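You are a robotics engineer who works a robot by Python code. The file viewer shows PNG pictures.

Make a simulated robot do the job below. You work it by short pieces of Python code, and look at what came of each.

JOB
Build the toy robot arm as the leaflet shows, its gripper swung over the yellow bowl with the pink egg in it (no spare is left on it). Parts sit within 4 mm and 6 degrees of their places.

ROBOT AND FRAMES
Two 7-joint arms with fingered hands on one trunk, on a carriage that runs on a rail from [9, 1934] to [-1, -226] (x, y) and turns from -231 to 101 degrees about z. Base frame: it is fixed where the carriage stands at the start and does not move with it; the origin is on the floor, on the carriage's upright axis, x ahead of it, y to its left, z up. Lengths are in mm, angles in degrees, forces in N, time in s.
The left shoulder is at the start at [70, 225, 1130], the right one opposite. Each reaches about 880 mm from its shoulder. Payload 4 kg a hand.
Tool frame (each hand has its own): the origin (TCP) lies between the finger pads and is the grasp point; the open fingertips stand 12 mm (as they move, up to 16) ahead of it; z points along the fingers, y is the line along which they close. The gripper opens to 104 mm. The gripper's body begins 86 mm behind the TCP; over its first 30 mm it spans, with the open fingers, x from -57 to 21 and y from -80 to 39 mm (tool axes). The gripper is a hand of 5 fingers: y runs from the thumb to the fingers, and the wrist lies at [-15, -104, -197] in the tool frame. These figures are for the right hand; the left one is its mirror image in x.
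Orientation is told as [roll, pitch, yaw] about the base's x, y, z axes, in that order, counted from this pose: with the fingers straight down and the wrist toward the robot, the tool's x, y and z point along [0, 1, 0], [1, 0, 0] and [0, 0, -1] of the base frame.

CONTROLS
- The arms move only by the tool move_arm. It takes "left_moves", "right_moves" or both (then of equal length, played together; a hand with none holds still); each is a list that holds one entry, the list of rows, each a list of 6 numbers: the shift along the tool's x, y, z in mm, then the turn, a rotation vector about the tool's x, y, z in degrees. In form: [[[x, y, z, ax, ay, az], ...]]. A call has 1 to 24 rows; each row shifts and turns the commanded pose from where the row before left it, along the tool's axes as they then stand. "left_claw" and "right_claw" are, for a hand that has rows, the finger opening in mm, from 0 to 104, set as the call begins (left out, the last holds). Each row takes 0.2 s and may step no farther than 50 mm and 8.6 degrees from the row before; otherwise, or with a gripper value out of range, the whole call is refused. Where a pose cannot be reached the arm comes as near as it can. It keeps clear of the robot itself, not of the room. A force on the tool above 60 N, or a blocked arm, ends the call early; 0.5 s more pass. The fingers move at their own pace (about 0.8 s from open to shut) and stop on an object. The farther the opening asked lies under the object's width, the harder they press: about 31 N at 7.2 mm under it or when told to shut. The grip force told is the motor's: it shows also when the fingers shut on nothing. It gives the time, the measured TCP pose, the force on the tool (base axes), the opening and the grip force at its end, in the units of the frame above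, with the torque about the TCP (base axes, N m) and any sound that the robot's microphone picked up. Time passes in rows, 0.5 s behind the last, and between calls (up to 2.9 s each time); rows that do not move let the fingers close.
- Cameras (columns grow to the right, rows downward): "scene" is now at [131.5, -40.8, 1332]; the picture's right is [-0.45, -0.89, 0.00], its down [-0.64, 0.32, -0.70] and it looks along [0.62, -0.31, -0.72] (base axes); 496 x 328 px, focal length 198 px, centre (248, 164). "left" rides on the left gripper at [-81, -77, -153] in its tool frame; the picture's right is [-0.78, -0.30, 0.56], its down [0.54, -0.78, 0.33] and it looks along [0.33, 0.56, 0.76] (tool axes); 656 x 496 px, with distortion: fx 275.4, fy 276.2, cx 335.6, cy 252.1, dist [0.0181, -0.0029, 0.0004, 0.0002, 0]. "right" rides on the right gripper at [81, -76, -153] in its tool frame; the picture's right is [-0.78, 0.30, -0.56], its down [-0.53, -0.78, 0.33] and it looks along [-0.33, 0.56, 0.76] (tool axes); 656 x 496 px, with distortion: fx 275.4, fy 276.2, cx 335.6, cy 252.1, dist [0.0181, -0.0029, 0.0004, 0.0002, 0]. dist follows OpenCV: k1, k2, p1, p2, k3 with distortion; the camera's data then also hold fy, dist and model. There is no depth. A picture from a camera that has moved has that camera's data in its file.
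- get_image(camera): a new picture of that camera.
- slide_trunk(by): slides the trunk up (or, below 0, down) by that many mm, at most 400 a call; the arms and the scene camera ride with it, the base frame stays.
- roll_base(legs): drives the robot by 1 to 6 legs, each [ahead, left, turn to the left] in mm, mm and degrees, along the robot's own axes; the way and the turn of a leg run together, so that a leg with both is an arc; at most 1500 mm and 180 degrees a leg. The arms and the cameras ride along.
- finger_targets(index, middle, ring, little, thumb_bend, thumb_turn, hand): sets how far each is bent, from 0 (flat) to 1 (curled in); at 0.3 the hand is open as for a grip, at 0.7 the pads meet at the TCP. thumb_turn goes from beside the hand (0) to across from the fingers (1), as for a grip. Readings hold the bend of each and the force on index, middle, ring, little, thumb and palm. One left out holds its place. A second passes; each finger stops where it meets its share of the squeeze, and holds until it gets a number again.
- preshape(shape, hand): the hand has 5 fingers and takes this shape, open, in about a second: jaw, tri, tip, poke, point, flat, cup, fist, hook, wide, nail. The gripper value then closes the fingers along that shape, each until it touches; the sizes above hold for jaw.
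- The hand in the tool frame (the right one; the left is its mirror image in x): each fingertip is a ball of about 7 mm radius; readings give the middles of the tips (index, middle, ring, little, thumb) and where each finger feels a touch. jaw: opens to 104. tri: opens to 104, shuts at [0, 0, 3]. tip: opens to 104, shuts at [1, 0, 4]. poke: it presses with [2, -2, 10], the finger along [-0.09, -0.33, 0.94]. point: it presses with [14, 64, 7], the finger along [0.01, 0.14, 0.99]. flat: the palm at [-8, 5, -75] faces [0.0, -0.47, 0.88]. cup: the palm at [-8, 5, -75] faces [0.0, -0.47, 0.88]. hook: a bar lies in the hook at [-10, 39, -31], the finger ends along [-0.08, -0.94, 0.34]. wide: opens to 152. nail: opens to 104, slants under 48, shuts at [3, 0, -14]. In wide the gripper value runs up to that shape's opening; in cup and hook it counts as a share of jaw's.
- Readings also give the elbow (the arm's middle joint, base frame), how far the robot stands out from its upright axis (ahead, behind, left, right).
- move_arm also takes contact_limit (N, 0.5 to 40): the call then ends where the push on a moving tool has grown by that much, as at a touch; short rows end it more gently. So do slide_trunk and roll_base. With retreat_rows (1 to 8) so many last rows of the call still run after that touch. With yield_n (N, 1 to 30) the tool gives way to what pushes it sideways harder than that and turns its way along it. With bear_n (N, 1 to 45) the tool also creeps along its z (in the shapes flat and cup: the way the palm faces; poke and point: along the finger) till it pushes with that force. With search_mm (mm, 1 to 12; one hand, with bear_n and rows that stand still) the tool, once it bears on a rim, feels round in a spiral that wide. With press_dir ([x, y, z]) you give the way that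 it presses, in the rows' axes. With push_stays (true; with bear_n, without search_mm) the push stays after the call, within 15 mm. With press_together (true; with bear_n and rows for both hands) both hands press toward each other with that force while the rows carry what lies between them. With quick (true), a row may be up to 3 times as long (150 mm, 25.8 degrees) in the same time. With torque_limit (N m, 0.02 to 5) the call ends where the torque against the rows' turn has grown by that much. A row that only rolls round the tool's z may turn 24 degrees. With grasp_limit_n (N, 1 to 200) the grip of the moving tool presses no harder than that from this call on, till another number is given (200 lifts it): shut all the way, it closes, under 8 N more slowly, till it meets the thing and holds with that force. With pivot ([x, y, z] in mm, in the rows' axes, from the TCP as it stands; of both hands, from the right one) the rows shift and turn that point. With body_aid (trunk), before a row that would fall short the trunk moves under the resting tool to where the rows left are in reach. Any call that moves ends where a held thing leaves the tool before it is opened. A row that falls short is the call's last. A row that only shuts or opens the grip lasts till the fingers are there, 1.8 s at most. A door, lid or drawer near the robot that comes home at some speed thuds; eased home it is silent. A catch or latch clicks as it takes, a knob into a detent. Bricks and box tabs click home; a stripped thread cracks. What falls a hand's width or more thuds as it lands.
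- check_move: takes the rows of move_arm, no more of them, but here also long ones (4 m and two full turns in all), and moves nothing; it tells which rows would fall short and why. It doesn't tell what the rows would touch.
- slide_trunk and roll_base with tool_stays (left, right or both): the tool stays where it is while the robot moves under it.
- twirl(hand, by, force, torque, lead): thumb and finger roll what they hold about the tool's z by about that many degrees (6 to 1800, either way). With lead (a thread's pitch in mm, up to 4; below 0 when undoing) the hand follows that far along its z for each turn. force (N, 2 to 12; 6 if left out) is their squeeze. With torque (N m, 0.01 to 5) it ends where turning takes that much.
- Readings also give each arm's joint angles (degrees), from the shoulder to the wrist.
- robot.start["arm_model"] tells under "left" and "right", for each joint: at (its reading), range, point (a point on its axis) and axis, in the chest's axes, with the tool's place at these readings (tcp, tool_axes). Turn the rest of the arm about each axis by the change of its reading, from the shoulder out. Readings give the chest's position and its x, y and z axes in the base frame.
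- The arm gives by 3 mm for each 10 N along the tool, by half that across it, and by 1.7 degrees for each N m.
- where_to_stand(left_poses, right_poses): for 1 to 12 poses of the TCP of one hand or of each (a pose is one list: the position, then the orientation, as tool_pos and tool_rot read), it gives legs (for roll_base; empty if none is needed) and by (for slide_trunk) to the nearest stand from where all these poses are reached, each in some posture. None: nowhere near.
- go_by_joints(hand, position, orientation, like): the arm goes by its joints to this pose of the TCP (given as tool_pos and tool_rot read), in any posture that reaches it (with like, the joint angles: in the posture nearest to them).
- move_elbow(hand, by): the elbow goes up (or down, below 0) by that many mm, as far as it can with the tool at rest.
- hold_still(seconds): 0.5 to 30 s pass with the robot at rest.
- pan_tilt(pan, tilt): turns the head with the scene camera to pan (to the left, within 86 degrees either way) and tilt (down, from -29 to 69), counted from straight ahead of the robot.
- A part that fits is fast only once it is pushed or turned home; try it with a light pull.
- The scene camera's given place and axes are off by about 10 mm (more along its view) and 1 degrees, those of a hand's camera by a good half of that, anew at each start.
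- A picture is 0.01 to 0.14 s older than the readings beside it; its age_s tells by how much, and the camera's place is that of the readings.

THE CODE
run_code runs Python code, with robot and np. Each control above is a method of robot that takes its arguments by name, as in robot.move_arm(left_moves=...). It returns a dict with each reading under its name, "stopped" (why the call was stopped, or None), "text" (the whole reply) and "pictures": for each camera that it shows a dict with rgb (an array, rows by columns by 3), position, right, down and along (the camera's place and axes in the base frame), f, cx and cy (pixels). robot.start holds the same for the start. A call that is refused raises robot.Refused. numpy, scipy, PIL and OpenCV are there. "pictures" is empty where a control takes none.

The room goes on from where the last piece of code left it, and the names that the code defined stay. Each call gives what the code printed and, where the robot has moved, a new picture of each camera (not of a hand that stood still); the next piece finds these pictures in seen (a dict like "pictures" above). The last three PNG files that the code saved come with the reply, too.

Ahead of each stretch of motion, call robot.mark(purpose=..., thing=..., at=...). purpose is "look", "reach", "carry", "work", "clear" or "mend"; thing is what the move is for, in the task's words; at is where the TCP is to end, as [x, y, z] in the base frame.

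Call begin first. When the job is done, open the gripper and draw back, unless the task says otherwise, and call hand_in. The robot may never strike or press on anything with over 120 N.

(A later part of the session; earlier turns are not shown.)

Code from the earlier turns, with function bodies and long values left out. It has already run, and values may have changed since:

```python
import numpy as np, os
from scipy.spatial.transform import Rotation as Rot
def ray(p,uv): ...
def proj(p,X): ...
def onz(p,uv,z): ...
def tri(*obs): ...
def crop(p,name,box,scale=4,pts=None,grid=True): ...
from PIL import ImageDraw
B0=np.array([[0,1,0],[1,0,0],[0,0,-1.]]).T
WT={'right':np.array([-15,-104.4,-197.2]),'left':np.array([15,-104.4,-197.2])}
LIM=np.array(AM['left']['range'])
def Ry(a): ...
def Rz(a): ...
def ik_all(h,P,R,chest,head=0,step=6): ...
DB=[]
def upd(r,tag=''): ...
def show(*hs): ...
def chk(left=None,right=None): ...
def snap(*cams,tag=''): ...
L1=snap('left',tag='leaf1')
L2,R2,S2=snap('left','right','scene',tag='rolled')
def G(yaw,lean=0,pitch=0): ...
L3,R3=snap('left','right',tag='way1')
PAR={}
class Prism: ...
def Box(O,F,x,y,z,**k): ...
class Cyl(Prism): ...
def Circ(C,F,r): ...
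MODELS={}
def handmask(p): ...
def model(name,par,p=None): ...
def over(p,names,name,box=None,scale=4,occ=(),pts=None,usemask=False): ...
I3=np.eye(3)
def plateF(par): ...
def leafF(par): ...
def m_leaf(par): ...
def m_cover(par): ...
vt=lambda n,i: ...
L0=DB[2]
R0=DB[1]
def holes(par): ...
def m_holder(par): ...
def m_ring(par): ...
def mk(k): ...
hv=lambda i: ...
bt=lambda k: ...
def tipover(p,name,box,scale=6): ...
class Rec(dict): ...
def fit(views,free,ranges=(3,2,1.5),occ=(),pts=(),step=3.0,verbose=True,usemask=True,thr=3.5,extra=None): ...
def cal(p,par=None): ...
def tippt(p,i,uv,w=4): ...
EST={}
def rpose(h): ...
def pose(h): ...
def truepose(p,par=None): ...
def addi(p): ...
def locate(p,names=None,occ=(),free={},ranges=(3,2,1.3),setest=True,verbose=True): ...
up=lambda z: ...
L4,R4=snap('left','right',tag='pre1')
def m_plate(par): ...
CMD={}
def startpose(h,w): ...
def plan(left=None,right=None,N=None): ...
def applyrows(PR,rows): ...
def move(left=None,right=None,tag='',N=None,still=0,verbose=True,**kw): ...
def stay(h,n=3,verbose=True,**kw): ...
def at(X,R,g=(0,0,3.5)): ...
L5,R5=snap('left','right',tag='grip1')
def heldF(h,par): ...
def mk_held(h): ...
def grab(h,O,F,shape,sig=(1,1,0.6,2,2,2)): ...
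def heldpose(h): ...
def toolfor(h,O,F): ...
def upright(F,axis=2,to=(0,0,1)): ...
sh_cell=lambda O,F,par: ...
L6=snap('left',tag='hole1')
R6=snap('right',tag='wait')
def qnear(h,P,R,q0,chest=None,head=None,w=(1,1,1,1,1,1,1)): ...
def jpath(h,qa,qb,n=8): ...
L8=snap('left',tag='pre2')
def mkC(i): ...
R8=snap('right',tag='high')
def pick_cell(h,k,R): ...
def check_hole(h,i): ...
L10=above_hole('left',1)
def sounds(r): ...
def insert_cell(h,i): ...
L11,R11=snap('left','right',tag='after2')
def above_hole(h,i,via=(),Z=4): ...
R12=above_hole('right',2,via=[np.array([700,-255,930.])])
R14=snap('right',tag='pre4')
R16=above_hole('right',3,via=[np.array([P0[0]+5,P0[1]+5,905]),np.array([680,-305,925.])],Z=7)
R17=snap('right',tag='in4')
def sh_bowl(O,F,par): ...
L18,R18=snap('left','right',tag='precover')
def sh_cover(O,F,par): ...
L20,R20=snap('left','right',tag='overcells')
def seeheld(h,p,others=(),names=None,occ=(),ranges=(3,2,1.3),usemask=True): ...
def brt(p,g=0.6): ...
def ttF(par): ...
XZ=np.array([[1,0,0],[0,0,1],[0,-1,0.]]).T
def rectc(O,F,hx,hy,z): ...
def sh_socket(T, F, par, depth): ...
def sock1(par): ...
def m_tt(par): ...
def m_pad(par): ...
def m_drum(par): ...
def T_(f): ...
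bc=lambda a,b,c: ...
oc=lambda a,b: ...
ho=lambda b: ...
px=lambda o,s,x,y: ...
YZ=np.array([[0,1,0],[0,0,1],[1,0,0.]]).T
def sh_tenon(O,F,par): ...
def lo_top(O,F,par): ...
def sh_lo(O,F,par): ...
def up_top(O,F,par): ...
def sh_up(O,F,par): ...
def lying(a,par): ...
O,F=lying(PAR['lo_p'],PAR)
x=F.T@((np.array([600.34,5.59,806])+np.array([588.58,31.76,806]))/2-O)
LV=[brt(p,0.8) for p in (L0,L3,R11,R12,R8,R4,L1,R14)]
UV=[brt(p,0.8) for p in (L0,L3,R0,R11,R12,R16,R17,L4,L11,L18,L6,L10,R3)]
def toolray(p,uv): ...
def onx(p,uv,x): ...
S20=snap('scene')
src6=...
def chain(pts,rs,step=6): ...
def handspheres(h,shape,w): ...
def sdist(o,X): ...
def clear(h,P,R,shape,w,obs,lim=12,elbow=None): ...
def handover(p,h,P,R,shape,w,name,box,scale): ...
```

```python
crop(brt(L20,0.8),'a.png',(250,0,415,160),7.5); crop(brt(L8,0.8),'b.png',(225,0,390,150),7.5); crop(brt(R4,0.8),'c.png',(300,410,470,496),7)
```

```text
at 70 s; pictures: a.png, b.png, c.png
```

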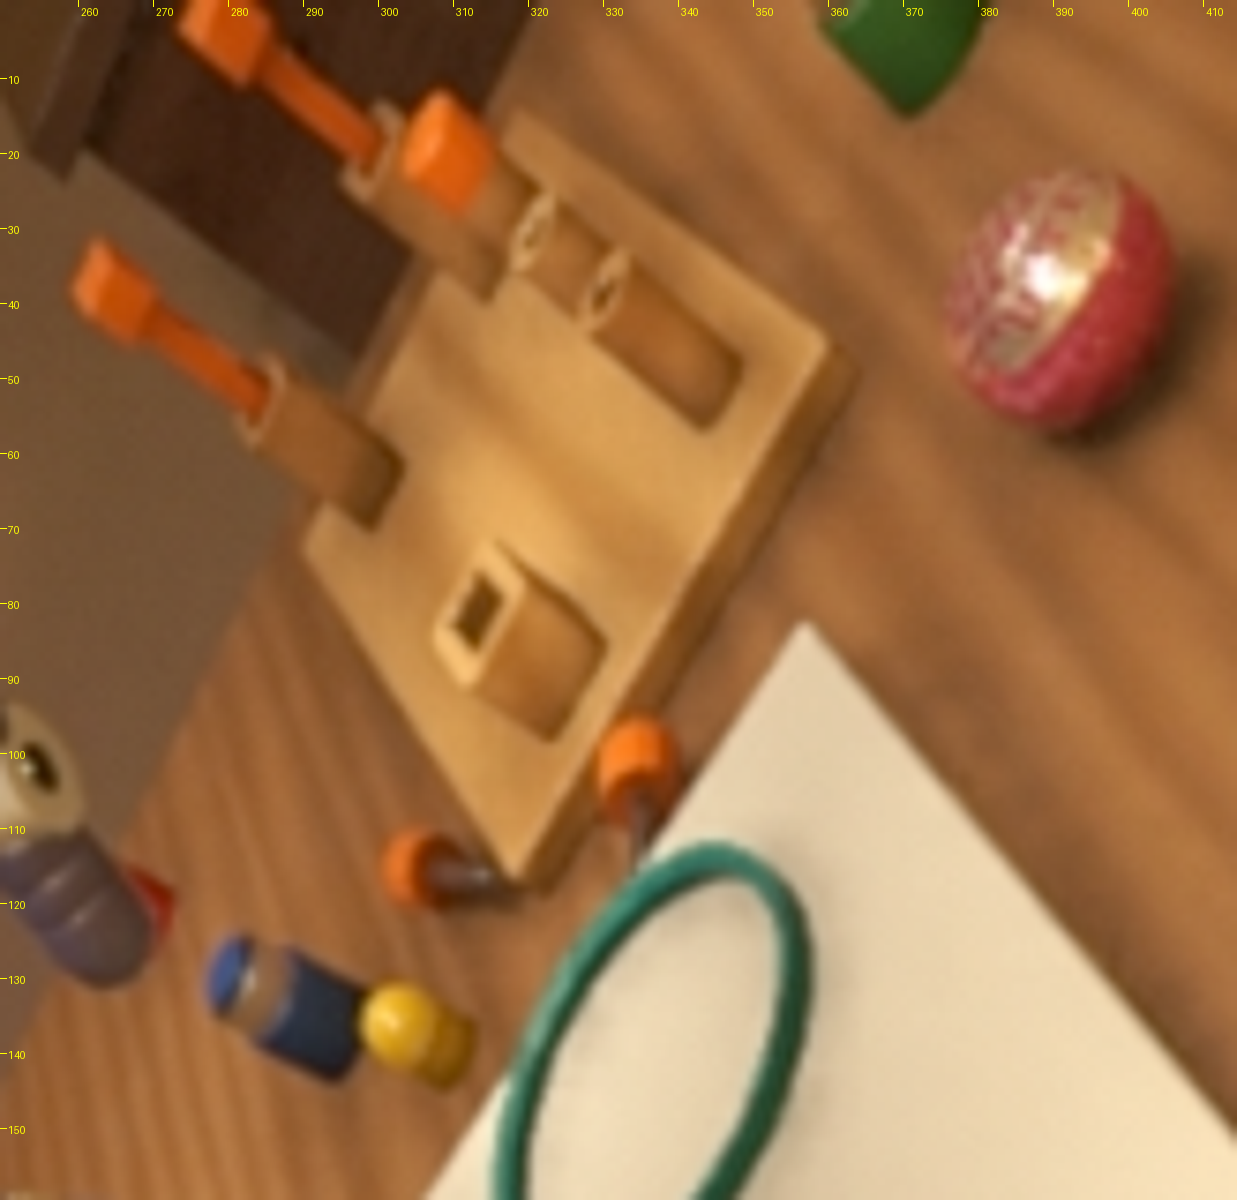

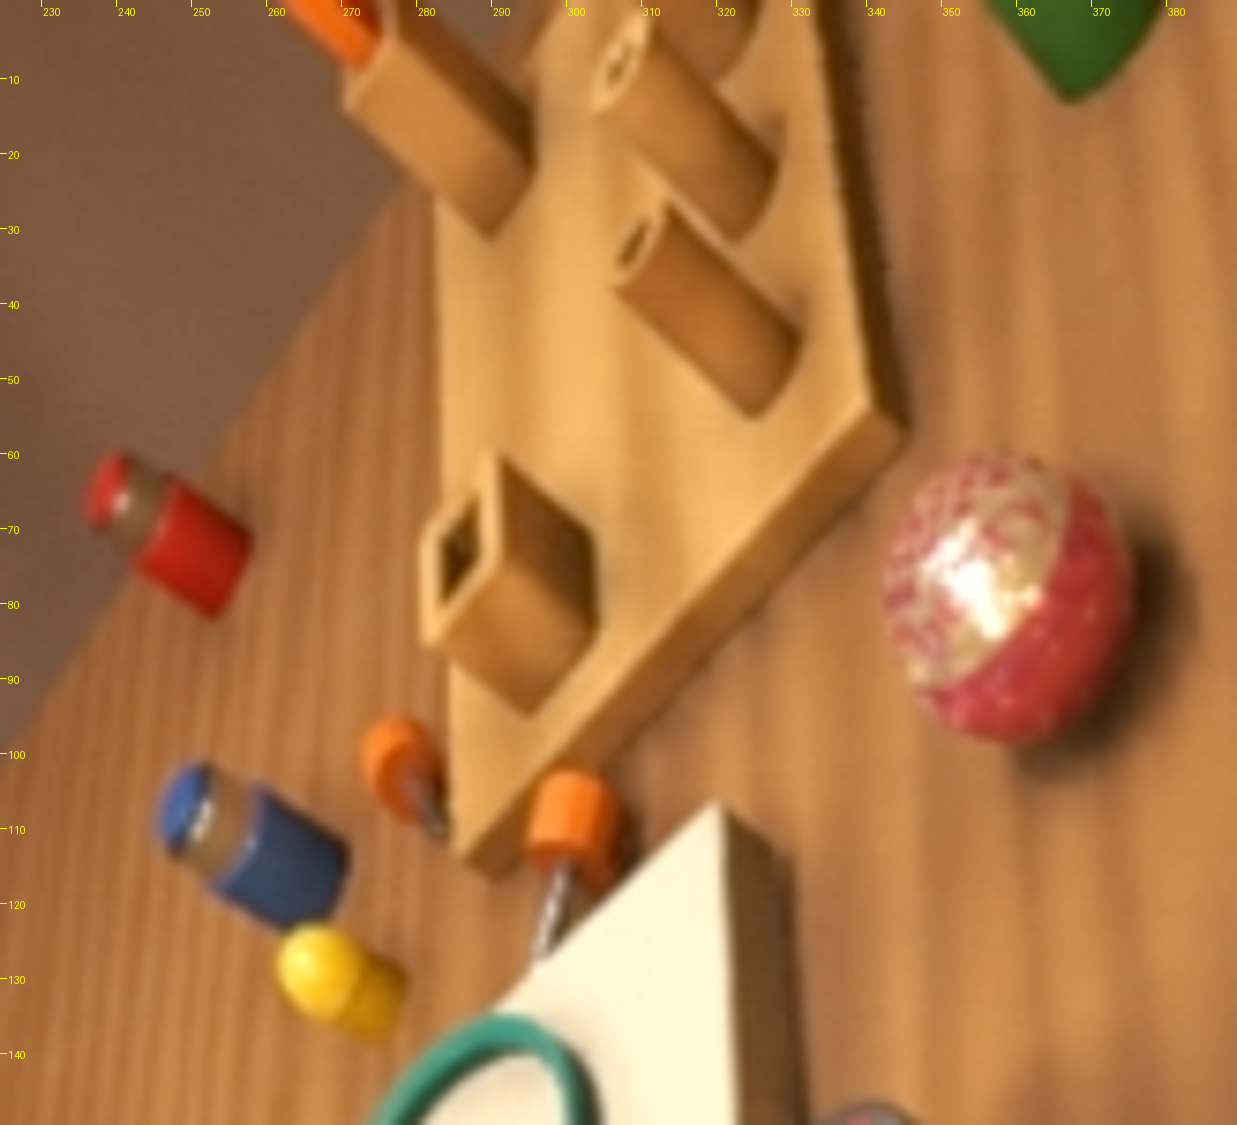

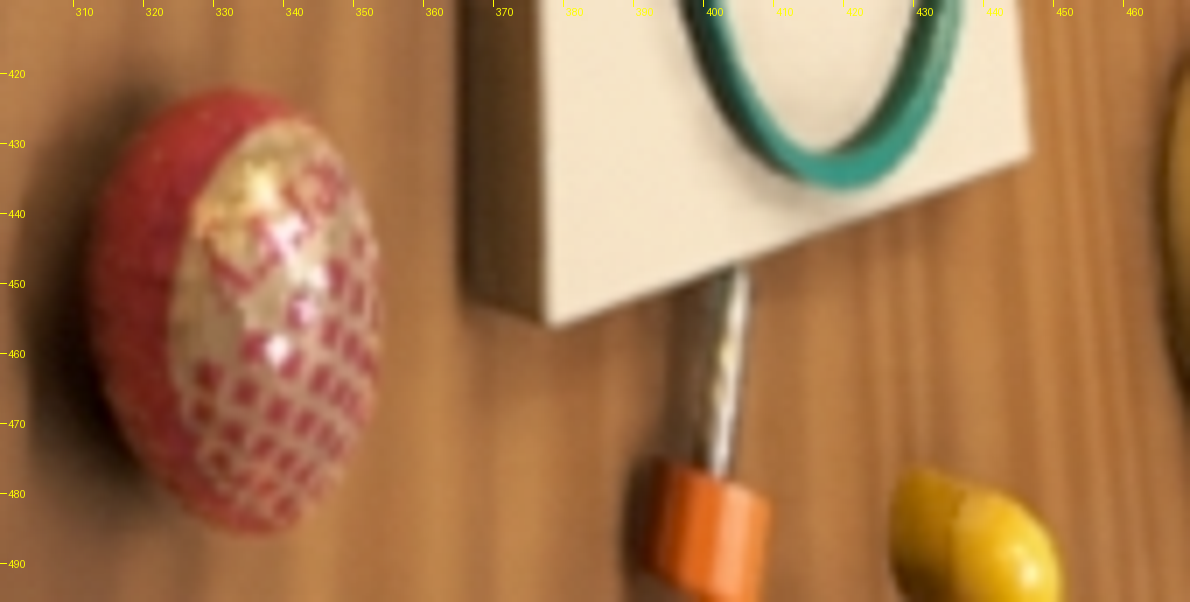

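```python
a=lambda x,y:(cal(L20),px((250,0),7.5,x,y)); b=lambda x,y:(cal(L8),px((225,0),7.5,x,y)); d4=lambda x,y:(cal(R4),px((300,410),7,x,y))
r2=lambda x,y:(cal(R2),px((195,10),6,x,y)); r8=lambda x,y:(cal(R8),px((190,280),5.5,x,y))
TP={}
for n,obs in dict(red=[r2(1128,1052),b(108,490)],blue=[r2(792,888),r8(992,703),a(228,975),b(183,808)],green=[r2(535,1358),r8(207,826)],knob=[r2(618,866),a(400,1024),b(320,970)],
  pinA=[r2(472,975),r8(671,408),a(638,768),b(573,818),d4(710,535)],pinB=[r2(694,992),r8(808,668),a(422,868),b(400,765)],pinBtip=[r2(610,964),r8(778,540),a(492,882)],pinC=[r2(858,1303),a(425,132)],
  fingFar=[r2(1090,1180),a(88,272)],rackNL=[r2(440,1188),r8(398,530),a(828,345),b(868,400)],rackFL=[r2(570,950),r8(764,497),a(515,878),b(460,855)],rackNR=[r2(975,1515),a(520,108)],
  tube1=[r2(585,1148),r8(542,680),a(604,294),b(636,243)],tube2=[r2(715,1236),r8(531,948),a(532,236),b(620,64)],wsock=[r2(635,1030),r8(724,640),a(478,610),b(460,555)]).items():
    X,e=tri(*obs); TP[n]=X; print(n,X,e)
for z in (782,787): print('pinA tip',z,onz(*r2(410,893),z))
def best_view(X,n=4,cams=('left','right')):
    out=[]
    for p in DB:
        if p['cam'] not in cams: continue
        q=cal(p); z=(X-q['position'])@q['along']
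        if z<40: continue
        u,v=proj(q,X)[0]
        if 8<u<648 and 8<v<488 and not handmask(p)[int(v),int(u)]: out.append((round(z),p['id'],round(u),round(v)))
    return sorted(out)[:n]
print(best_view(np.array([640,-810,860.]),8),best_view(np.array([880,-390,800.]),10))
```

```text
red [ 831.98 -829.79  816.91] [0.6, 0.6]
blue [ 776.96 -670.99  815.46] [0.6, 0.7, 0.2, 0.2]
green [ 533.15 -666.86  822.51] [0.4, 0.4]
knob [ 747.45 -614.24  796.43] [0.3, 0.3, 0.2]
pinA [ 667.23 -593.7   790.72] [0.3, 0.7, 0.7, 0.7, 0.3]
pinB [ 726.95 -661.31  789.66] [0.6, 1.0, 0.3, 0.8]
pinBtip [ 712.93 -629.21  788.37] [1.4, 1.1, 0.9]
pinC [ 610.96 -748.59  836.55] [0.0, 0.0]
fingFar [ 682.   -794.85  878.35] [0.8, 0.8]
rackNL [ 587.54 -621.39  789.51] [0.5, 0.4, 0.4, 0.4]
rackFL [ 705.35 -616.45  789.93] [0.4, 0.2, 0.4, 0.5]
rackNR [ 598.1  -838.19  791.86] [2.4, 2.4]
tube1 [ 607.9  -649.79  822.46] [0.5, 0.4, 0.2, 0.2]
tube2 [ 610.29 -699.75  822.51] [0.4, 0.4, 0.2, 0.2]
wsock [ 669.7  -646.68  814.52] [0.6, 1.0, 0.8, 1.0]
pinA tip 782 [ 688.84 -562.81  782.  ]
pinA tip 787 [ 684.12 -563.12  787.  ]
[(458, 9, 447, 396), (514, 32, 280, 16)] [(309, 5, 618, 138), (353, 31, 305, 46), (374, 29, 325, 63), (391, 16, 256, 172), (412, 14, 274, 182), (418, 21, 352, 76), (449, 8, 409, 88), (492, 12, 217, 161), (514, 2, 554, 135), (523, 10, 242, 172)]
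at 70 s; pictures: none, as the robot has not moved
```

```python
src6=src6.replace("fing(-9 if shape=='tri' else -11,-10) if shape!='tip'","[[s[0],s[1]+4*np.exp(-((s[2]+35)/25)**2),s[2],s[3]] for s in fing(-9 if shape=='tri' else -11,-10)] if shape!='tip'").replace("for x in (6,-10,-26,-42)","for x in (9,-8,-25,-42)")
exec(src6)
tz=PAR['tz'][0]
PAR['mot']=np.array([11.7,24,10,34,8.5,38.])  # body r,h, neck r,h, cap r,h
def sh_mot(O,F,par):
    m=par['mot']; return [Cyl(O,F,m[0],0,m[1]),Cyl(O,F,m[2],m[1],m[3],skip=('bot',)),Cyl(O,F,m[4],m[3],m[5],skip=('bot','side'))]
for k in ('red','blue','green'):
    PAR[k]=np.array([*TP[k][:2],1.0,1.0])
    MODELS[k]=(lambda k:(lambda par:sh_mot(np.array([par[k][0],par[k][1],par['tz'][0]]),I3,{'mot':par['mot']*np.tile(par[k][2:4],3)})))(k)
PAR['pin']=np.array([8.3,16,2.5,29.])  # head r, head length, shaft r, shaft length
def sh_pin(O,F,par):   # O head centre, F[:,2] along the shaft
    a=par['pin']; return [Cyl(O,F,a[0],-a[1]/2,a[1]/2),Cyl(O,F,a[2],a[1]/2,a[1]/2+a[3],skip=('bot',))]
def pinF(a):
    z=Rz(a[3])@Ry(a[4])@np.array([1,0,0.]); y=np.cross(z,[0,0,1.]); y/=np.linalg.norm(y); return a[:3],np.stack([np.cross(y,z),y,z],1)
PAR['pinA']=np.array([667.2,-593.7,789,62,0]); PAR['pinB']=np.array([727,-661.3,789,113.5,0]); PAR['pinC']=np.array([612.6,-749.7,830.5])
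for k in ('pinA','pinB'): MODELS[k]=(lambda k:(lambda par:sh_pin(*pinF(par[k]),par)))(k)
MODELS['pinC']=lambda par:sh_pin(par['pinC'],B0,par)
Frack=Rz(2.6); Orack=np.array([587.5,-621.4,tz])
MODELS['rack']=lambda par:[Box(Orack,Frack,(0,118),(-220,0),(0,10.5))]+[Cyl([607.9+2.35*i,-649.8-49.95*i,tz],I3,7.5,10,43.2) for i in range(3)]+[Box([669.7,-646.7,tz],Frack,(-10,10),(-14,14),(10,35.2))]
MODELS['fingers']=lambda par:[o for c_ in ([682,-795,tz],[622,-798,tz]) for o in (Box(c_,Frack,(-9,9),(-12,12),(10,48)),Box(c_,Frack,(-7.5,7.5),(-10,10),(48,100)))]
MODELS['knob']=lambda par:[Cyl([747.4,-614.2,tz],I3,8.5,0,25)]
MODELS['egg']=lambda par:[Cyl([561,-545.3,tz],I3,20,0,32)]
MODELS['pole']=lambda par:[Cyl([965,-484,tz],I3,32,0,10),Cyl([965,-484,tz],I3,8,0,600)]
MODELS['wristp']=lambda par:[Box([885,-390,tz],I3,(-32,32),(-42,42),(0,45))]
MODELS['tabletop']=lambda par:[Box([470,144,tz],I3,(0,540),(-1040,0),(-25,0))]
def m_cover2(par):
    O,F=plateF(par); return sh_cover(O+F@np.array([par['holder'][0],par['holder'][1],0]),F,par)
MODELS['cover2']=m_cover2
print('pole',tri((cal(L2),(624,88)),(cal(R2),(285,67)),(cal(L3),(407,35))))
def OBS(*names,**extra):
    d={n:model(n,PAR) for n in names}; d.update(extra); return d
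BASE=['tabletop','plate','cover2','drum','tt','leaf','pole','rack','fingers']
def reach(h,P,R,head,cz=1130,cy=-223):
    qs,el,L=ik_all(h,P,R,np.array([0,cy,cz],float),head); k=(qs[:,5]<0)&(qs[:,1]<88); qs=qs[k];el=el[k]
    if not len(qs): return -1,L,None,None
    m=np.minimum(qs-LIM[:,0],LIM[:,1]-qs); m[:,3]=np.minimum(m[:,3]+25,LIM[3,1]-qs[:,3]); m=m.min(1); i=np.argmax(m)
    return m[i],L,qs[i],el[i]
def ev(n,h,P,R,shape,w,obs,heads=(35,),cz=1130,lim=8):
    s=n+': '
    for hd in heads:
        m,L,q,e=reach(h,P,R,hd,cz); s+=' [h%d m%d L%d %s]'%(hd,m,L,'' if q is None or len(heads)>1 else np.round(q).astype(int).tolist())
    print(s,clear(h,P,R,shape,w,obs,lim,e))
ob=OBS(*BASE,'blue','knob','red','wristp')
for yaw,ln in ((0,0),(-20,0),(-40,15),(-50,20),(10,-15)):
    R=G(yaw,ln); ev('bowl %d %d'%(yaw,ln),'right',at([896.3,-595.2,804],R),R,'tri',96,ob,(25,35))
ob=OBS(*BASE,'blue','knob')
for yaw,ln in ((-75,30),(-75,38),(-85,38),(-65,38),(10,-42)):
    R=G(yaw,ln)
    for cz in (1130,1030): ev('red %d %d cz%d'%(yaw,ln,cz),'right',at([832,-829.8,797],R),R,'tri',42,ob,(30,37),cz)
O,F=ttF(PAR); peg=O+F@np.array([PAR['disc'][5],0,0]); print('peg',peg)
for yaw,ln in ((-75,38),(-60,38),(-90,38)):
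    R=G(yaw,ln); ev('red place %d %d'%(yaw,ln),'right',at(peg+up(18.5),R),R,'tri',34,ob,(35,),1060)
```

```text
pole (array([ 966.04, -480.68,  794.47]), [1.8, 0.5, 1.9])
bowl 0 0:  [h25 m-1 L679 ] [h35 m-1 L664 ] []
bowl -20 0:  [h25 m-1 L670 ] [h35 m48 L652 ] []
bowl -40 15:  [h25 m44 L655 ] [h35 m59 L638 ] []
bowl -50 20:  [h25 m53 L646 ] [h35 m65 L629 ] []
bowl 10 -15:  [h25 m-1 L665 ] [h35 m52 L648 ] []
red -75 30 cz1130:  [h30 m-1 L664 ] [h37 m-1 L663 ] [(5.8, 'middle', 'tabletop')]
red -75 30 cz1030:  [h30 m53 L646 ] [h37 m54 L645 ] [(5.8, 'middle', 'tabletop')]
red -75 38 cz1130:  [h30 m44 L655 ] [h37 m44 L655 ] [(0.4, 'wrist', 'fingers'), (4.8, 'middle', 'tabletop')]
red -75 38 cz1030:  [h30 m62 L635 ] [h37 m62 L634 ] [(0.4, 'wrist', 'fingers'), (4.8, 'middle', 'tabletop')]
red -85 38 cz1130:  [h30 m49 L651 ] [h37 m50 L650 ] [(4.8, 'middle', 'tabletop')]
red -85 38 cz1030:  [h30 m64 L630 ] [h37 m65 L629 ] [(4.8, 'middle', 'tabletop')]
red -65 38 cz1130:  [h30 m-1 L666 ] [h37 m-1 L667 ] [(-1.7, 'wrist', 'fingers'), (4.8, 'middle', 'tabletop')]
red -65 38 cz1030:  [h30 m54 L645 ] [h37 m54 L646 ] [(-1.7, 'wrist', 'fingers'), (4.8, 'middle', 'tabletop')]
red 10 -42 cz1130:  [h30 m39 L659 ] [h37 m43 L656 ] [(4.3, 'index', 'tabletop')]
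red 10 -42 cz1030:  [h30 m59 L639 ] [h37 m60 L637 ] [(4.3, 'index', 'tabletop')]
peg [ 731.19 -311.15  831.19]
red place -75 38:  [h35 m21 L410 [30, 0, 22, 110, -46, -93, 78]] [(-9.6, 'ring', 'tt'), (2.7, 'little', 'tt'), (5.6, 'middle', 'tt'), (6.1, 'middle', 'drum')]
red place -60 38:  [h35 m24 L388 [55, 76, -62, 115, 30, -91, 146]] [(-5.1, 'ring', 'tt'), (1.2, 'little', 'tt'), (4.7, 'thumb', 'tt'), (5.6, 'middle', 'tt'), (6.1, 'middle', 'drum')]
red place -90 38:  [h35 m17 L443 [36, -6, 23, 103, -63, -94, 88]] [(-9.1, 'ring', 'tt'), (1.6, 'little', 'tt'), (3.1, 'middle', 'tt'), (6.1, 'middle', 'drum')]
at 70 s; pictures: none, as the robot has not moved
```

```python
ob=OBS(*BASE)
for yaw,ln in ((105,-38),(90,-38),(75,-38),(60,-38)):
    R=G(yaw,ln); ev('red place %d %d'%(yaw,ln),'right',at(peg+up(18.5),R),R,'tri',34,ob,(35,),1060)
ob=OBS(*BASE,'blue','knob')
for yaw,ln in ((20,-36),(5,-36),(15,-40)):
    R=G(yaw,ln); ev('red pick %d %d'%(yaw,ln),'right',at([832,-829.8,797],R),R,'tri',42,ob,(35,),1040)
Ol,Fl=lying(PAR['lo_p'],PAR); T1,Ft=sock1(PAR); T1=T1+up(0.3)
redon=sh_mot(peg+up(1),I3,PAR); lo_on=sh_lo(T1,Ft,PAR)
def gframe(y,z): y=np.array(y,float);z=np.array(z,float);y/=np.linalg.norm(y);z/=np.linalg.norm(z); return np.stack([np.cross(y,z),y,z],1)
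a_=np.arctan2(PAR['lo'][0],PAR['lo'][1]-PAR['lo'][2]); bb=np.array([np.sin(a_),0,np.cos(a_)]); nn=np.array([np.cos(a_),0,-np.sin(a_)]); Yv=np.array([0,1,0.])
print('slope',np.degrees(a_))
for nm,c_,y_ in (('T',[20.4,0,34.2],nn),('Tinv',[20.4,0,34.2],-nn),('S-',[40.9,0,80],np.array([-1.,0,0])),('S+',[40.9,0,80],np.array([1.,0,0]))):
    for ln in ((0,15,30,45) if nm[0]=='T' else (30,45)):
        ax=bb if nm[0]=='T' else np.array([0,0,1.])
        Rp=gframe(y_,-Yv*np.cos(np.radians(ln))-ax*np.sin(np.radians(ln)))
        R=Fl@Rp; ev('lo pick %s %d'%(nm,ln),'right',at(Ol+Fl@np.array(c_),R),R,'tri',46,OBS(*BASE,'upa'),(35,),1060,4)
        R=Ft@Rp; ev('   place','right',at(T1+Ft@np.array(c_),R),R,'tri',40,OBS(*BASE,'bowl',red=redon),(35,),1060)
```

```text
red place 105 -38:  [h35 m48 L471 [-4, 84, 3, 96, 111, -45, -89]] [(5.6, 'index', 'tt'), (6.1, 'index', 'drum')]
red place 90 -38:  [h35 m39 L437 [-20, 86, 17, 104, 89, -36, -57]] [(5.0, 'thumb', 'tt'), (5.6, 'index', 'tt'), (6.1, 'index', 'drum')]
red place 75 -38:  [h35 m34 L412 [-2, 84, -1, 110, 61, -42, -23]] [(-0.5, 'thumb', 'tt'), (5.6, 'index', 'tt'), (6.1, 'index', 'drum')]
red place 60 -38:  [h35 m31 L398 [106, 85, -115, 113, 44, -48, 10]] [(-7.8, 'thumb', 'tt'), (5.8, 'index', 'tt'), (6.2, 'index', 'drum')]
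red pick 20 -36:  [h35 m48 L652 [26, 77, -1, 26, 72, -41, -63]] [(5.0, 'index', 'tabletop')]
red pick 5 -36:  [h35 m50 L650 [33, 74, -4, 28, 46, -43, -35]] [(5.0, 'index', 'tabletop')]
red pick 15 -40:  [h35 m57 L642 [14, 74, 14, 35, 52, -40, -48]] [(4.5, 'index', 'tabletop')]
slope 34.926072237875786
lo pick T 0:  [h35 m25 L572 [100, 9, -121, 67, 80, -87, 124]] []
   place:  [h35 m-1 L637 ] []
lo pick T 15:  [h35 m29 L523 [96, 18, -113, 82, 62, -86, 140]] [(3.9, 'middle', 'tabletop')]
   place:  [h35 m9 L602 [98, 74, -111, 56, 154, -105, 136]] []
lo pick T 30:  [h35 m23 L481 [83, 27, -97, 93, 38, -90, 148]] [(1.8, 'middle', 'tabletop')]
   place:  [h35 m19 L566 [112, 79, -119, 69, 143, -95, 152]] []
lo pick T 45:  [h35 m28 L453 [29, 7, -30, 101, -22, -87, 107]] [(-0.0, 'middle', 'tabletop')]
   place:  [h35 m19 L531 [126, 16, 127, 80, -126, -93, 100]] []
lo pick Tinv 0:  [h35 m25 L653 [87, 11, -102, 25, 136, -90, -104]] []
   place:  [h35 m37 L548 [8, 32, 40, 75, 126, -77, -21]] [(-20.3, 'wrist', 'plate'), (-19.5, 'forearm', 'tabletop'), (-9.6, 'forearm', 'plate'), (-3.7, 'wrist', 'tabletop')]
lo pick Tinv 15:  [h35 m41 L606 [81, 27, -84, 54, 121, -74, -99]] [(3.9, 'index', 'tabletop')]
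   place:  [h35 m46 L507 [3, 33, 42, 87, 116, -69, -19]] [(1.5, 'forearm', 'tabletop')]
lo pick Tinv 30:  [h35 m51 L564 [70, 36, -70, 70, 110, -64, -102]] [(1.8, 'index', 'tabletop')]
   place:  [h35 m45 L463 [-6, 36, 42, 98, 107, -57, -15]] []
lo pick Tinv 45:  [h35 m58 L531 [55, 39, -53, 80, 101, -56, -109]] [(-0.0, 'index', 'tabletop')]
   place:  [h35 m35 L417 [-5, 33, 45, 109, 85, -58, -5]] []
lo pick S- 30:  [h35 m42 L447 [86, 49, -99, 102, 74, -33, -29]] [(1.8, 'index', 'tabletop')]
   place:  [h35 m42 L449 [-18, 60, 44, 101, 105, -62, 31]] []
lo pick S- 45:  [h35 m34 L412 [89, 50, -109, 110, 33, -28, 2]] [(-0.0, 'index', 'tabletop')]
   place:  [h35 m38 L432 [-24, 68, 47, 105, 97, -63, 34]] []
lo pick S+ 30:  [h35 m3 L509 [33, -19, -15, 86, -58, -110, 107]] [(1.8, 'middle', 'tabletop')]
   place:  [h35 m-1 L623 ] []
lo pick S+ 45:  [h35 m15 L487 [103, 6, -132, 92, 68, -94, -155]] [(-0.6, 'middle', 'upa'), (-0.0, 'middle', 'tabletop')]
   place:  [h35 m-1 L611 ] []
at 70 s; pictures: none, as the robot has not moved
```

```python
T2=lo_top(T1,Ft,PAR)+up(0.3); up_on=sh_up(T2,Ft,PAR)
Ou,Fu=lying(PAR['up_p'],PAR); u=PAR['upa']; sl=np.arctan2(-u[4],u[3]-PAR['sock'][0]-u[1]); print('slant',np.degrees(sl))
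b2=np.array([np.cos(sl),0,-np.sin(sl)]); n2=np.array([np.sin(sl),0,np.cos(sl)]); cu=np.array([44,0,u[2]/2-(44-u[1])*np.tan(sl)])
for ln in (0,15,30,40):
    Rp=gframe(-n2,-Yv*np.cos(np.radians(ln))-b2*np.sin(np.radians(ln)))
    R=Fu@Rp; ev('up pick %d'%ln,'right',at(Ou+Fu@cu,R),R,'tri',40,OBS(*BASE,'upa'),(35,),1100,5)
    R=Ft@Rp; ev('   place','right',at(T2+Ft@cu,R),R,'tri',34,OBS(*BASE,red=redon,lo=lo_on),(20,35,50),1100)
hole1=T1+Ft@np.array([0,-13.74,-13.2]); print(hole1)
sh=Ft[:,1]
for be in (30,45,60,70):
  for sg in (1,-1):
    s_=np.array([-sg*np.sin(np.radians(be)),0,np.cos(np.radians(be))])
    for roll in (-40,-20,0,20):
        # tool y = -X (fingers far) for sg=1
        y=-Ft[:,0]*sg; zc=sh*np.cos(np.radians(be))-up(1)*np.sin(np.radians(be)); R=gframe(y,zc)
        R=Rot.from_rotvec(sh*np.radians(roll)).as_matrix()@R
        if sg==1: ev('pinC be%d roll%d %s'%(be,roll,np.round(R.T@sh,2)),'right',at(hole1-sh*10,R),R,'tip',26,OBS(*BASE,red=redon,lo=lo_on),(35,),1100)
```

```text
slant 24.90354575913703
up pick 0:  [h35 m23 L362 [96, 61, -117, 120, 41, -62, 87]] []
   place:  [h20 m41 L491 ] [h35 m36 L464 ] [h50 m23 L461 ] [(0.4, 'index', 'lo')]
up pick 15:  [h35 m24 L366 [90, 70, -112, 120, 42, -46, 87]] [(4.1, 'middle', 'tabletop')]
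   place:  [h20 m42 L448 ] [h35 m36 L424 ] [h50 m26 L424 ] [(4.0, 'index', 'lo')]
up pick 30:  [h35 m27 L381 [74, 76, -98, 117, 46, -29, 83]] [(-7.8, 'palm', 'cover2'), (-7.4, 'little', 'cover2'), (0.7, 'little', 'upa'), (1.5, 'ring', 'upa'), (2.0, 'middle', 'tabletop'), (4.4, 'ring', 'cover2')]
   place:  [h20 m32 L404 ] [h35 m27 L382 ] [h50 m28 L384 ] [(4.7, 'index', 'lo')]
up pick 40:  [h35 m30 L396 [6, 15, 19, 113, 48, -82, 19]] [(-11.7, 'palm', 'cover2'), (-11.0, 'little', 'cover2'), (-7.0, 'little', 'upa'), (-5.6, 'ring', 'upa'), (-4.9, 'ring', 'cover2'), (0.7, 'middle', 'tabletop'), (3.4, 'little', 'plate')]
   place:  [h20 m26 L375 ] [h35 m21 L352 ] [h50 m21 L355 ] [(5.5, 'index', 'lo')]
[ 695.28 -306.31  856.01]
pinC be30 roll-40 [-0.5   0.    0.87]:  [h35 m19 L519 [103, 43, -128, 83, 70, -95, 22]] [(-11.8, 'index', 'cover2'), (3.1, 'index', 'tt'), (3.1, 'thumb', 'lo'), (3.8, 'thumb', 'tt'), (4.4, 'index', 'drum'), (4.5, 'middle', 'cover2'), (7.4, 'palm', 'cover2')]
pinC be30 roll-20 [-0.5  -0.    0.87]:  [h35 m20 L472 [32, -2, 12, 96, -57, -93, -43]] [(-1.8, 'index', 'cover2'), (3.7, 'thumb', 'tt'), (3.8, 'index', 'tt'), (5.4, 'thumb', 'lo')]
pinC be30 roll0 [-0.5  -0.    0.87]:  [h35 m27 L437 [22, 4, 3, 104, -54, -87, -23]] [(4.4, 'thumb', 'tt'), (4.5, 'index', 'tt')]
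pinC be30 roll20 [-0.5  -0.    0.87]:  [h35 m33 L423 [14, 12, -5, 107, -58, -82, 2]] [(3.9, 'thumb', 'tt'), (4.1, 'index', 'tt'), (6.7, 'index', 'lo')]
pinC be45 roll-40 [-0.71  0.    0.71]:  [h35 m22 L534 [104, 47, -124, 79, 78, -92, 23]] [(-4.9, 'index', 'cover2'), (3.0, 'thumb', 'lo'), (3.4, 'index', 'tt'), (3.7, 'thumb', 'tt'), (4.5, 'index', 'drum')]
pinC be45 roll-20 [-0.71 -0.    0.71]:  [h35 m22 L471 [102, 55, -117, 96, 58, -93, 42]] [(3.5, 'thumb', 'tt'), (4.1, 'index', 'tt'), (5.1, 'thumb', 'lo'), (7.0, 'index', 'cover2')]
pinC be45 roll0 [-0.71 -0.    0.71]:  [h35 m23 L419 [25, 3, 10, 108, -42, -91, -24]] [(4.3, 'thumb', 'tt'), (4.8, 'index', 'tt')]
pinC be45 roll20 [-0.71 -0.    0.71]:  [h35 m29 L389 [13, 16, 0, 115, -41, -83, 2]] [(3.7, 'thumb', 'tt'), (4.4, 'index', 'tt'), (6.9, 'index', 'lo')]
pinC be60 roll-40 [-0.87  0.    0.5 ]:  [h35 m25 L546 [105, 51, -121, 76, 86, -89, 25]] [(2.8, 'thumb', 'lo'), (3.6, 'index', 'tt'), (3.6, 'thumb', 'tt'), (3.7, 'index', 'cover2'), (4.6, 'index', 'drum')]
pinC be60 roll-20 [-0.87 -0.    0.5 ]:  [h35 m29 L474 [103, 61, -114, 95, 65, -85, 43]] [(3.3, 'thumb', 'tt'), (4.3, 'index', 'tt'), (4.9, 'thumb', 'lo')]
pinC be60 roll0 [-0.87 -0.    0.5 ]:  [h35 m31 L409 [102, 67, -116, 111, 43, -84, 62]] [(3.5, 'ring', 'lo'), (4.1, 'thumb', 'tt'), (4.7, 'little', 'lo'), (5.0, 'index', 'tt')]
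pinC be60 roll20 [-0.87 -0.    0.5 ]:  [h35 m24 L365 [13, 10, 12, 120, -26, -80, -4]] [(-6.3, 'little', 'lo'), (0.3, 'ring', 'lo'), (3.6, 'thumb', 'tt'), (4.6, 'index', 'tt'), (4.9, 'palm', 'lo'), (7.1, 'index', 'lo')]
pinC be70 roll-40 [-0.94  0.    0.34]:  [h35 m27 L553 [103, 54, -116, 73, 90, -88, 26]] [(2.6, 'ring', 'red'), (2.6, 'thumb', 'lo'), (3.5, 'thumb', 'tt'), (3.8, 'index', 'tt'), (4.6, 'index', 'drum')]
pinC be70 roll-20 [-0.94 -0.    0.34]:  [h35 m33 L476 [100, 66, -108, 95, 69, -82, 43]] [(3.2, 'thumb', 'tt'), (4.5, 'index', 'tt'), (4.7, 'thumb', 'lo')]
pinC be70 roll0 [-0.94 -0.    0.34]:  [h35 m32 L406 [98, 73, -108, 111, 46, -77, 60]] [(-2.8, 'ring', 'lo'), (2.3, 'palm', 'lo'), (2.9, 'little', 'lo'), (3.9, 'thumb', 'tt'), (5.1, 'index', 'tt'), (6.1, 'middle', 'lo')]
pinC be70 roll20 [-0.94 -0.    0.34]:  [h35 m22 L357 [13, 13, 16, 122, -13, -81, -2]] [(-14.3, 'little', 'lo'), (-10.2, 'palm', 'lo'), (-7.8, 'ring', 'lo'), (3.5, 'thumb', 'tt'), (4.7, 'index', 'tt'), (5.0, 'middle', 'lo'), (7.1, 'index', 'lo')]
at 70 s; pictures: none, as the robot has not moved
```

```python
ob=OBS(*BASE,'blue','knob','green')
for ln in (0,-20,-35):
    R=G(152,ln)
    for cz in (1130,1300): ev('pinA yaw152 %d cz%d'%(ln,cz),'right',at(PAR['pinA'][:3],R),R,'tip',26,ob,(20,35,50),cz,4)
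for yaw in (-135,-120,-105):
    R=G(yaw,45); ev('pinC %d'%yaw,'right',at(PAR['pinC'],R),R,'tip',26,ob,(20,35),1100)
print('index-side shaft')
for ln in (0,15,30):
    for roll in (0,30,60,90,-30,-60):
        R=G(-165.4,ln); R=Rot.from_rotvec(-sh*np.radians(roll)).as_matrix()@R
        m,L,q,e=reach('right',at(hole1-sh*10,R),R,35,1100)
        if m>5: ev('pin1 ln%d roll%d z=%s'%(ln,roll,np.round(R[:,2],2)),'right',at(hole1-sh*10,R),R,'tip',26,OBS(*BASE,red=redon,lo=lo_on),(35,),1100,4)
for p_ in (R3,L20):
    pass
print(tri((cal(R3),(452,403)),a(205,18)))
crop(brt(R3,0.8),'a.png',(330,270,470,440),6)
```

```text
pinA yaw152 0 cz1130:  [h20 m-1 L675 ] [h35 m7 L651 ] [h50 m7 L648 ] [(2.2, 'index', 'tabletop'), (2.4, 'thumb', 'tabletop')]
pinA yaw152 0 cz1300:  [h20 m-1 L730 ] [h35 m-1 L708 ] [h50 m-1 L705 ] [(2.2, 'index', 'tabletop'), (2.4, 'thumb', 'tabletop')]
pinA yaw152 -20 cz1130:  [h20 m-1 L670 ] [h35 m5 L652 ] [h50 m0 L656 ] [(1.9, 'index', 'tabletop'), (2.3, 'thumb', 'tabletop'), (2.4, 'thumb', 'rack')]
pinA yaw152 -20 cz1300:  [h20 m-1 L727 ] [h35 m-1 L710 ] [h50 m-1 L713 ] [(1.9, 'index', 'tabletop'), (2.3, 'thumb', 'tabletop'), (2.4, 'thumb', 'rack')]
pinA yaw152 -35 cz1130:  [h20 m-1 L674 ] [h35 m-1 L661 ] [h50 m-1 L669 ] [(-10.0, 'cam', 'fingers'), (0.6, 'thumb', 'rack'), (1.7, 'index', 'tabletop'), (2.2, 'thumb', 'tabletop')]
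pinA yaw152 -35 cz1300:  [h20 m-1 L735 ] [h35 m-1 L723 ] [h50 m-1 L730 ] [(-10.0, 'cam', 'fingers'), (0.6, 'thumb', 'rack'), (1.7, 'index', 'tabletop'), (2.2, 'thumb', 'tabletop')]
pinC -135:  [h20 m30 L483 ] [h35 m37 L461 ] []
pinC -120:  [h20 m33 L448 ] [h35 m38 L430 ] []
pinC -105:  [h20 m37 L425 ] [h35 m34 L413 ] []
index-side shaft
pin1 ln0 roll0 z=[ 0.  0. -1.]:  [h35 m12 L615 [103, 7, 131, 50, -144, -103, 157]] [(-8.8, 'palm', 'lo'), (-8.5, 'index', 'lo'), (3.6, 'index', 'tt'), (3.7, 'thumb', 'tt')]
pin1 ln0 roll-30 z=[ 0.48  0.13 -0.87]:  [h35 m29 L500 [106, 67, -115, 89, 101, -86, -140]] [(-12.1, 'palm', 'lo'), (1.0, 'thumb', 'lo'), (2.4, 'index', 'tt'), (2.5, 'thumb', 'tt'), (3.3, 'index', 'lo')]
pin1 ln0 roll-60 z=[ 0.84  0.22 -0.5 ]:  [h35 m29 L392 [84, 81, -93, 114, 66, -69, -122]] [(-3.4, 'thumb', 'lo'), (-0.0, 'index', 'tt'), (0.5, 'index', 'drum')]
pin1 ln15 roll0 z=[ 0.07 -0.25 -0.97]:  [h35 m9 L614 [94, -3, 113, 50, -135, -105, 161]] [(3.5, 'index', 'tt'), (3.9, 'thumb', 'tt')]
pin1 ln15 roll-30 z=[ 0.53 -0.13 -0.84]:  [h35 m23 L504 [106, 60, -117, 88, 96, -91, -126]] [(2.3, 'index', 'tt'), (2.8, 'thumb', 'tt'), (3.1, 'thumb', 'lo')]
pin1 ln15 roll-60 z=[ 0.87 -0.04 -0.48]:  [h35 m31 L399 [94, 73, -105, 113, 61, -80, -103]] [(-2.5, 'little', 'cover2'), (0.1, 'index', 'tt'), (0.6, 'index', 'drum'), (2.5, 'thumb', 'lo')]
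pin1 ln30 roll0 z=[ 0.13 -0.48 -0.87]:  [h35 m5 L619 [84, -8, 93, 48, -126, -110, 166]] [(3.5, 'index', 'tt')]
pin1 ln30 roll-30 z=[ 0.55 -0.37 -0.75]:  [h35 m19 L520 [108, 50, -127, 83, 97, -94, -114]] [(0.2, 'little', 'cover2'), (2.3, 'index', 'tt'), (3.0, 'thumb', 'tt'), (3.4, 'thumb', 'lo')]
pin1 ln30 roll-60 z=[ 0.85 -0.29 -0.43]:  [h35 m25 L425 [105, 61, -122, 107, 66, -86, -87]] [(-12.4, 'little', 'cover2'), (-3.0, 'ring', 'cover2'), (0.3, 'index', 'tt'), (0.8, 'index', 'drum'), (2.8, 'thumb', 'lo')]
(array([ 625.51, -805.37,  874.54]), [0.3, 0.3])
at 70 s; pictures: a.png
```

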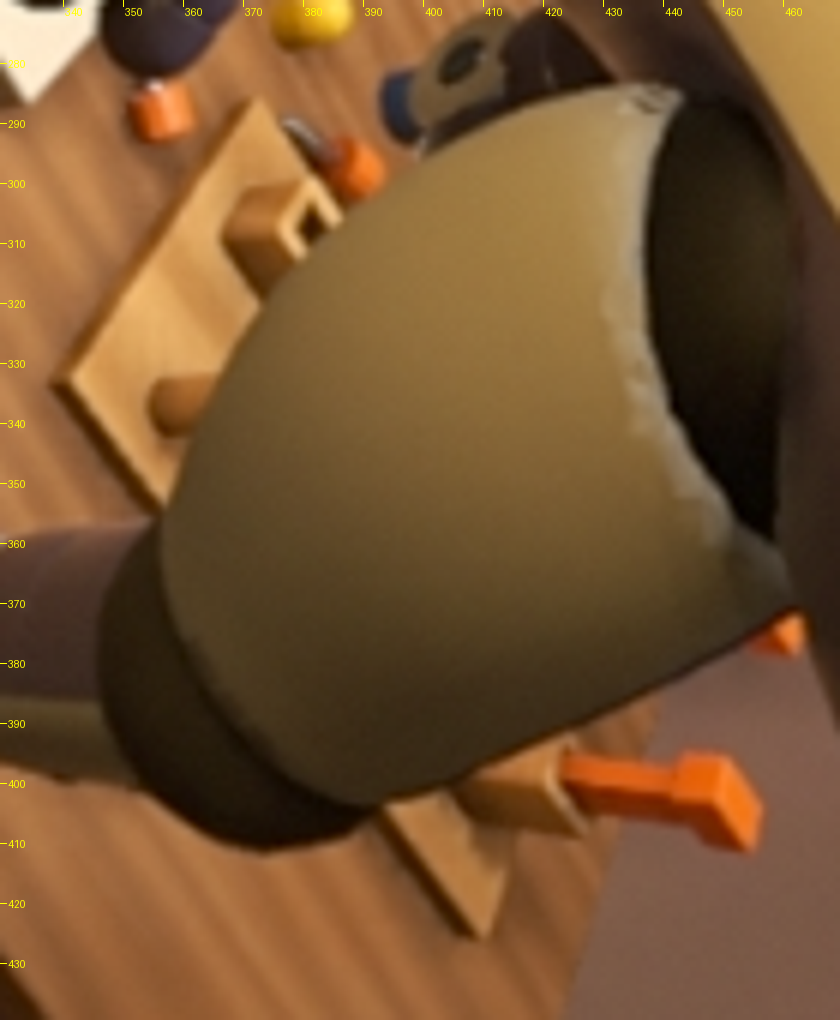

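```python
robot.mark(purpose='clear',thing='battery cover',at=[610,-70,1030])
r=stay('left',1,left_claw=50,verbose=False)
P,R=pose('left'); RB=G(-30,14)
r=move(left=[(P+up(45),R,25,25),(np.array([610,-70,1030.]),G(-55,15),42)],right=[(np.array([770,-530,985.]),RB)],right_claw=100)
robot.mark(purpose='reach',thing='yellow bowl',at=[770,-530,915])
r=upd(robot.roll_base(legs=[[0,0,35]],tool_stays='right')); print(sounds(r))
r=upd(robot.slide_trunk(by=-70)); print(sounds(r))
r=upd(robot.pan_tilt(pan=-48,tilt=35))
for h in ('left','right'): EST[h]=None; CMD[h]=None
show('left','right')
```

```text
(off target by [ 0.7 -2.5 -3.3] 0.1 )
  (off target by [ 1.3  2.  -2.1] 0.2 )
t 75.0 stopped: None chest [-1.2, -222.3, 1131.5] [-3.4, -225.7, -0.0]
left [610.7, -72.5, 1026.7] [14.9, -0.1, -55.0] F [-0.4, -0.1, -0.2] M [0.0, -0.01, -0.04] w 49.8 gf 0.1 tri ff [0.0, 0.0, 0.1, 0.0, 0.0, 0.1] 
   q [82.2, 43.3, -63.9, 98.8, 75.7, -73.5, -6.7] el [328.8, 224.8, 1105.6]
right [771.3, -528.0, 982.9] [14.2, 0.1, -29.9] F [0.2, 0.9, 0.3] M [-0.01, 0.02, -0.01] w 95.7 gf 0.0 tri ff [0.1, 0.0, 0.0, 0.0, 0.1, 0.1] 
   q [73.8, 31.4, -47.2, 61.5, 40.5, -77.1, 52.0] el [357.4, -610.3, 1060.4]
[]
[]
t 83.3 stopped: None chest [-1.0, -221.2, 1062.1] [3.4, -219.5, 34.8]
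left [414.2, 250.6, 955.6] [14.9, 0.1, -20.2] F [-1.1, -0.5, -0.6] M [0.02, -0.02, 0.0] w 49.8 gf 0.0 tri ff [0.1, 0.0, 0.0, 0.0, 0.0, 0.0] 
   q [82.2, 43.1, -63.9, 98.7, 75.8, -73.6, -6.8] el [15.5, 330.4, 1033.9]
right [769.5, -531.0, 912.7] [14.0, 0.2, -30.0] F [0.2, -0.2, -0.5] M [0.01, -0.01, 0.01] w 95.7 gf 0.0 tri ff [0.0, 0.1, 0.1, 0.0, 0.0, 0.1] 
   q [38.7, 102.6, -43.3, 90.2, 72.0, -57.1, 70.3] el [355.4, -658.1, 1118.8]
at 83 s; pictures: scene, right, left
```

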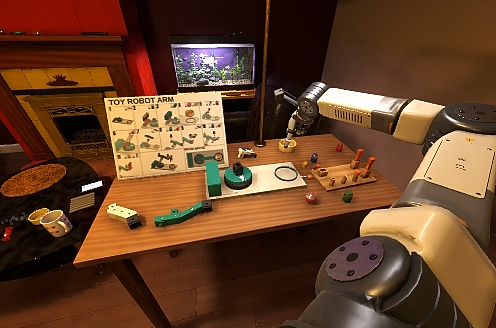

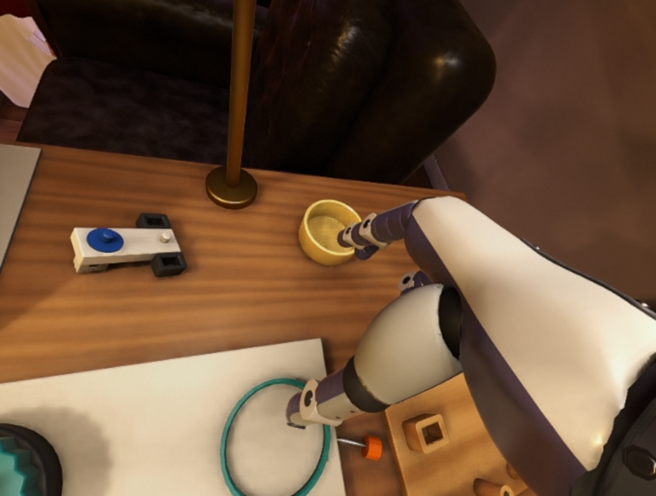

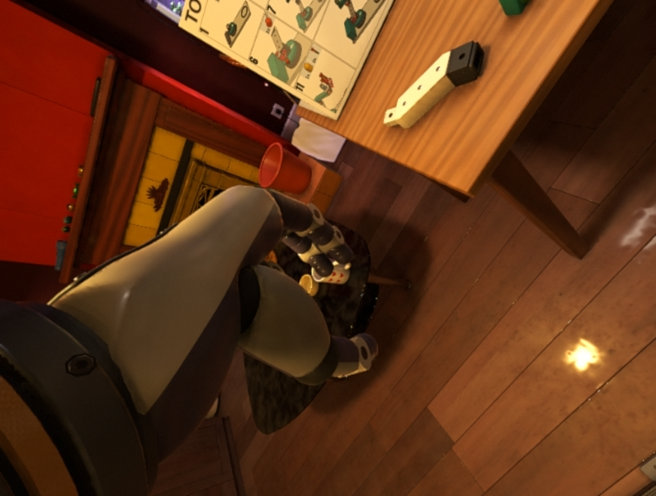

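```python
R23,L23,S23=snap('right','left','scene',tag='turned')
STATIC=['plate','leaf','ring','drum','cover2']
def sh_bowl(O,F,par):
    a=par['bowl']; return [Cyl(O,F,a[2],6,a[3],skip=('bot','side')),Circ(O+F[:,2]*a[3],F,a[4])]
PAR['bowl'][3]-=0.3
locate(R23,['plate','ring','drum','bowl']); locate(L23,['leaf','lo'],ranges=(4,2,1.3))
fit([(p,['bowl']) for p in (R0,R2,L4,L6,L10,R11,R6,R14,R18,R23)],{'bowl':[0,1,2,3,4]},ranges=(2,1.3,1.2))
gB=at([PAR['bowl'][0],PAR['bowl'][1],tz+22],RB)
w=[(gB+np.array([-30,10,75]),RB,36,30),(gB+up(38),RB,22)]
c_=chk(right=w+[(gB,RB)])
print(clear('right',gB,RB,'tri',100,OBS(*BASE,'bowl','blue','wristp'),15))
```

```text
rms [(39, 218, 0.38)]
  i_39 [ 0.89  1.07  0.19 -0.12  0.03 -0.02] +- [0.29 0.26 0.17 0.05 0.05 0.04]
  tool [ 769.87 -531.57  911.98] [ 13.91   0.12 -30.01] | minus est [ 0.37 -0.57 -0.72] | minus reading [ 0.37 -0.57 -0.72]
rms [(40, 262, 0.34)]
  i_40 [-0.44 -0.32  0.38  0.01 -0.02  0.07] +- [0.37 0.34 0.33 0.04 0.04 0.04]
  tool [414.45 250.83 957.97] [ 14.87   0.16 -20.15] | minus est [0.25 0.23 2.37] | minus reading [0.25 0.23 2.37]
rms [(1, 51, 0.55), (6, 62, 0.47), (10, 57, 0.54), (14, 82, 0.39), (20, 81, 0.43), (22, 98, 0.26), (15, 52, 0.35), (25, 77, 0.46), (30, 88, 0.3), (39, 71, 0.41)]
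  bowl [ 895.27 -594.43   39.69   37.     34.77   37.  ] +- [0.16 0.11 0.07 0.11 0.08]
check (8 rows): every row is in reach
right fingertips at the last pose, as now bent (base frame): [[949.0, -614.0, 803.0], [940.0, -629.0, 799.0], [870.0, -623.0, 852.0], [863.0, -633.0, 856.0], [845.0, -564.0, 803.0]]
[(7.4, 'ring', 'bowl'), (9.7, 'thumb', 'bowl'), (11.3, 'index', 'bowl'), (11.6, 'middle', 'bowl'), (12.3, 'middle', 'tabletop'), (14.7, 'thumb', 'tabletop')]
at 83 s; pictures: scene
```

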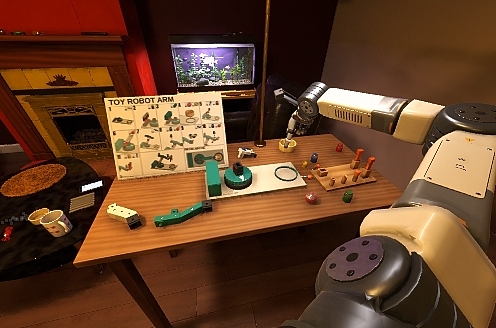

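```python
gB=at([PAR['bowl'][0],PAR['bowl'][1],tz+24],RB)
robot.mark(purpose='reach',thing='yellow bowl',at=gB.tolist())
r=move(right=[(gB+np.array([-30,10,75]),RB,36,30),(gB+up(34),RB,22)],right_claw=104)
R24=snap('right',tag='prebowl'); 
MODELS['pole2']=lambda par:[Cyl([par['pole'][0],par['pole'][1],par['tz'][0]],I3,par['pole'][2],12,500,skip=('top','bot'))]
PAR['pole']=np.array([966,-481,7.])
fit([(p,['pole2']) for p in (R23,R2,L2,L3,L6)],{'pole':None},ranges=(3,1.5))
locate(R24,['plate','bowl','pole2'])
over(R24,['bowl','pole2','plate'],'a.png',(150,150,420,420),4)
```

```text
(off target by [0.45 1.56 2.19] 0.3 )
t 85.1 stopped: None chest [-1.1, -221.3, 1062.1] [3.4, -219.5, 34.8]
right [895.3, -593.6, 842.9] [14.0, 0.3, -30.0] F [-1.0, -0.1, -0.3] M [-0.01, 0.03, -0.02] w 102.7 gf 0.1 tri ff [0.0, 0.1, 0.1, 0.0, 0.1, 0.0] 
   q [54.0, 70.7, -32.1, 41.1, 57.6, -58.1, 34.3] el [457.9, -562.0, 1005.7]
rms [(39, 53, 0.15), (6, 44, 0.25), (5, 32, 0.19), (8, 18, 0.16), (14, 86, 0.2)]
  pole [ 967.89 -481.44    7.24] +- [0.17 0.08 0.05]
rms [(42, 71, 0.41)]
  i_42 [ 0.58  0.74 -0.27 -0.01  0.08 -0.14] +- [0.24 0.26 0.3  0.06 0.06 0.06]
  tool [ 894.78 -593.59  842.64] [ 14.02   0.17 -29.82] | minus est [-0.52  0.01 -0.26] | minus reading [-0.52  0.01 -0.26]
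at 85 s; pictures: scene, right, a.png
```

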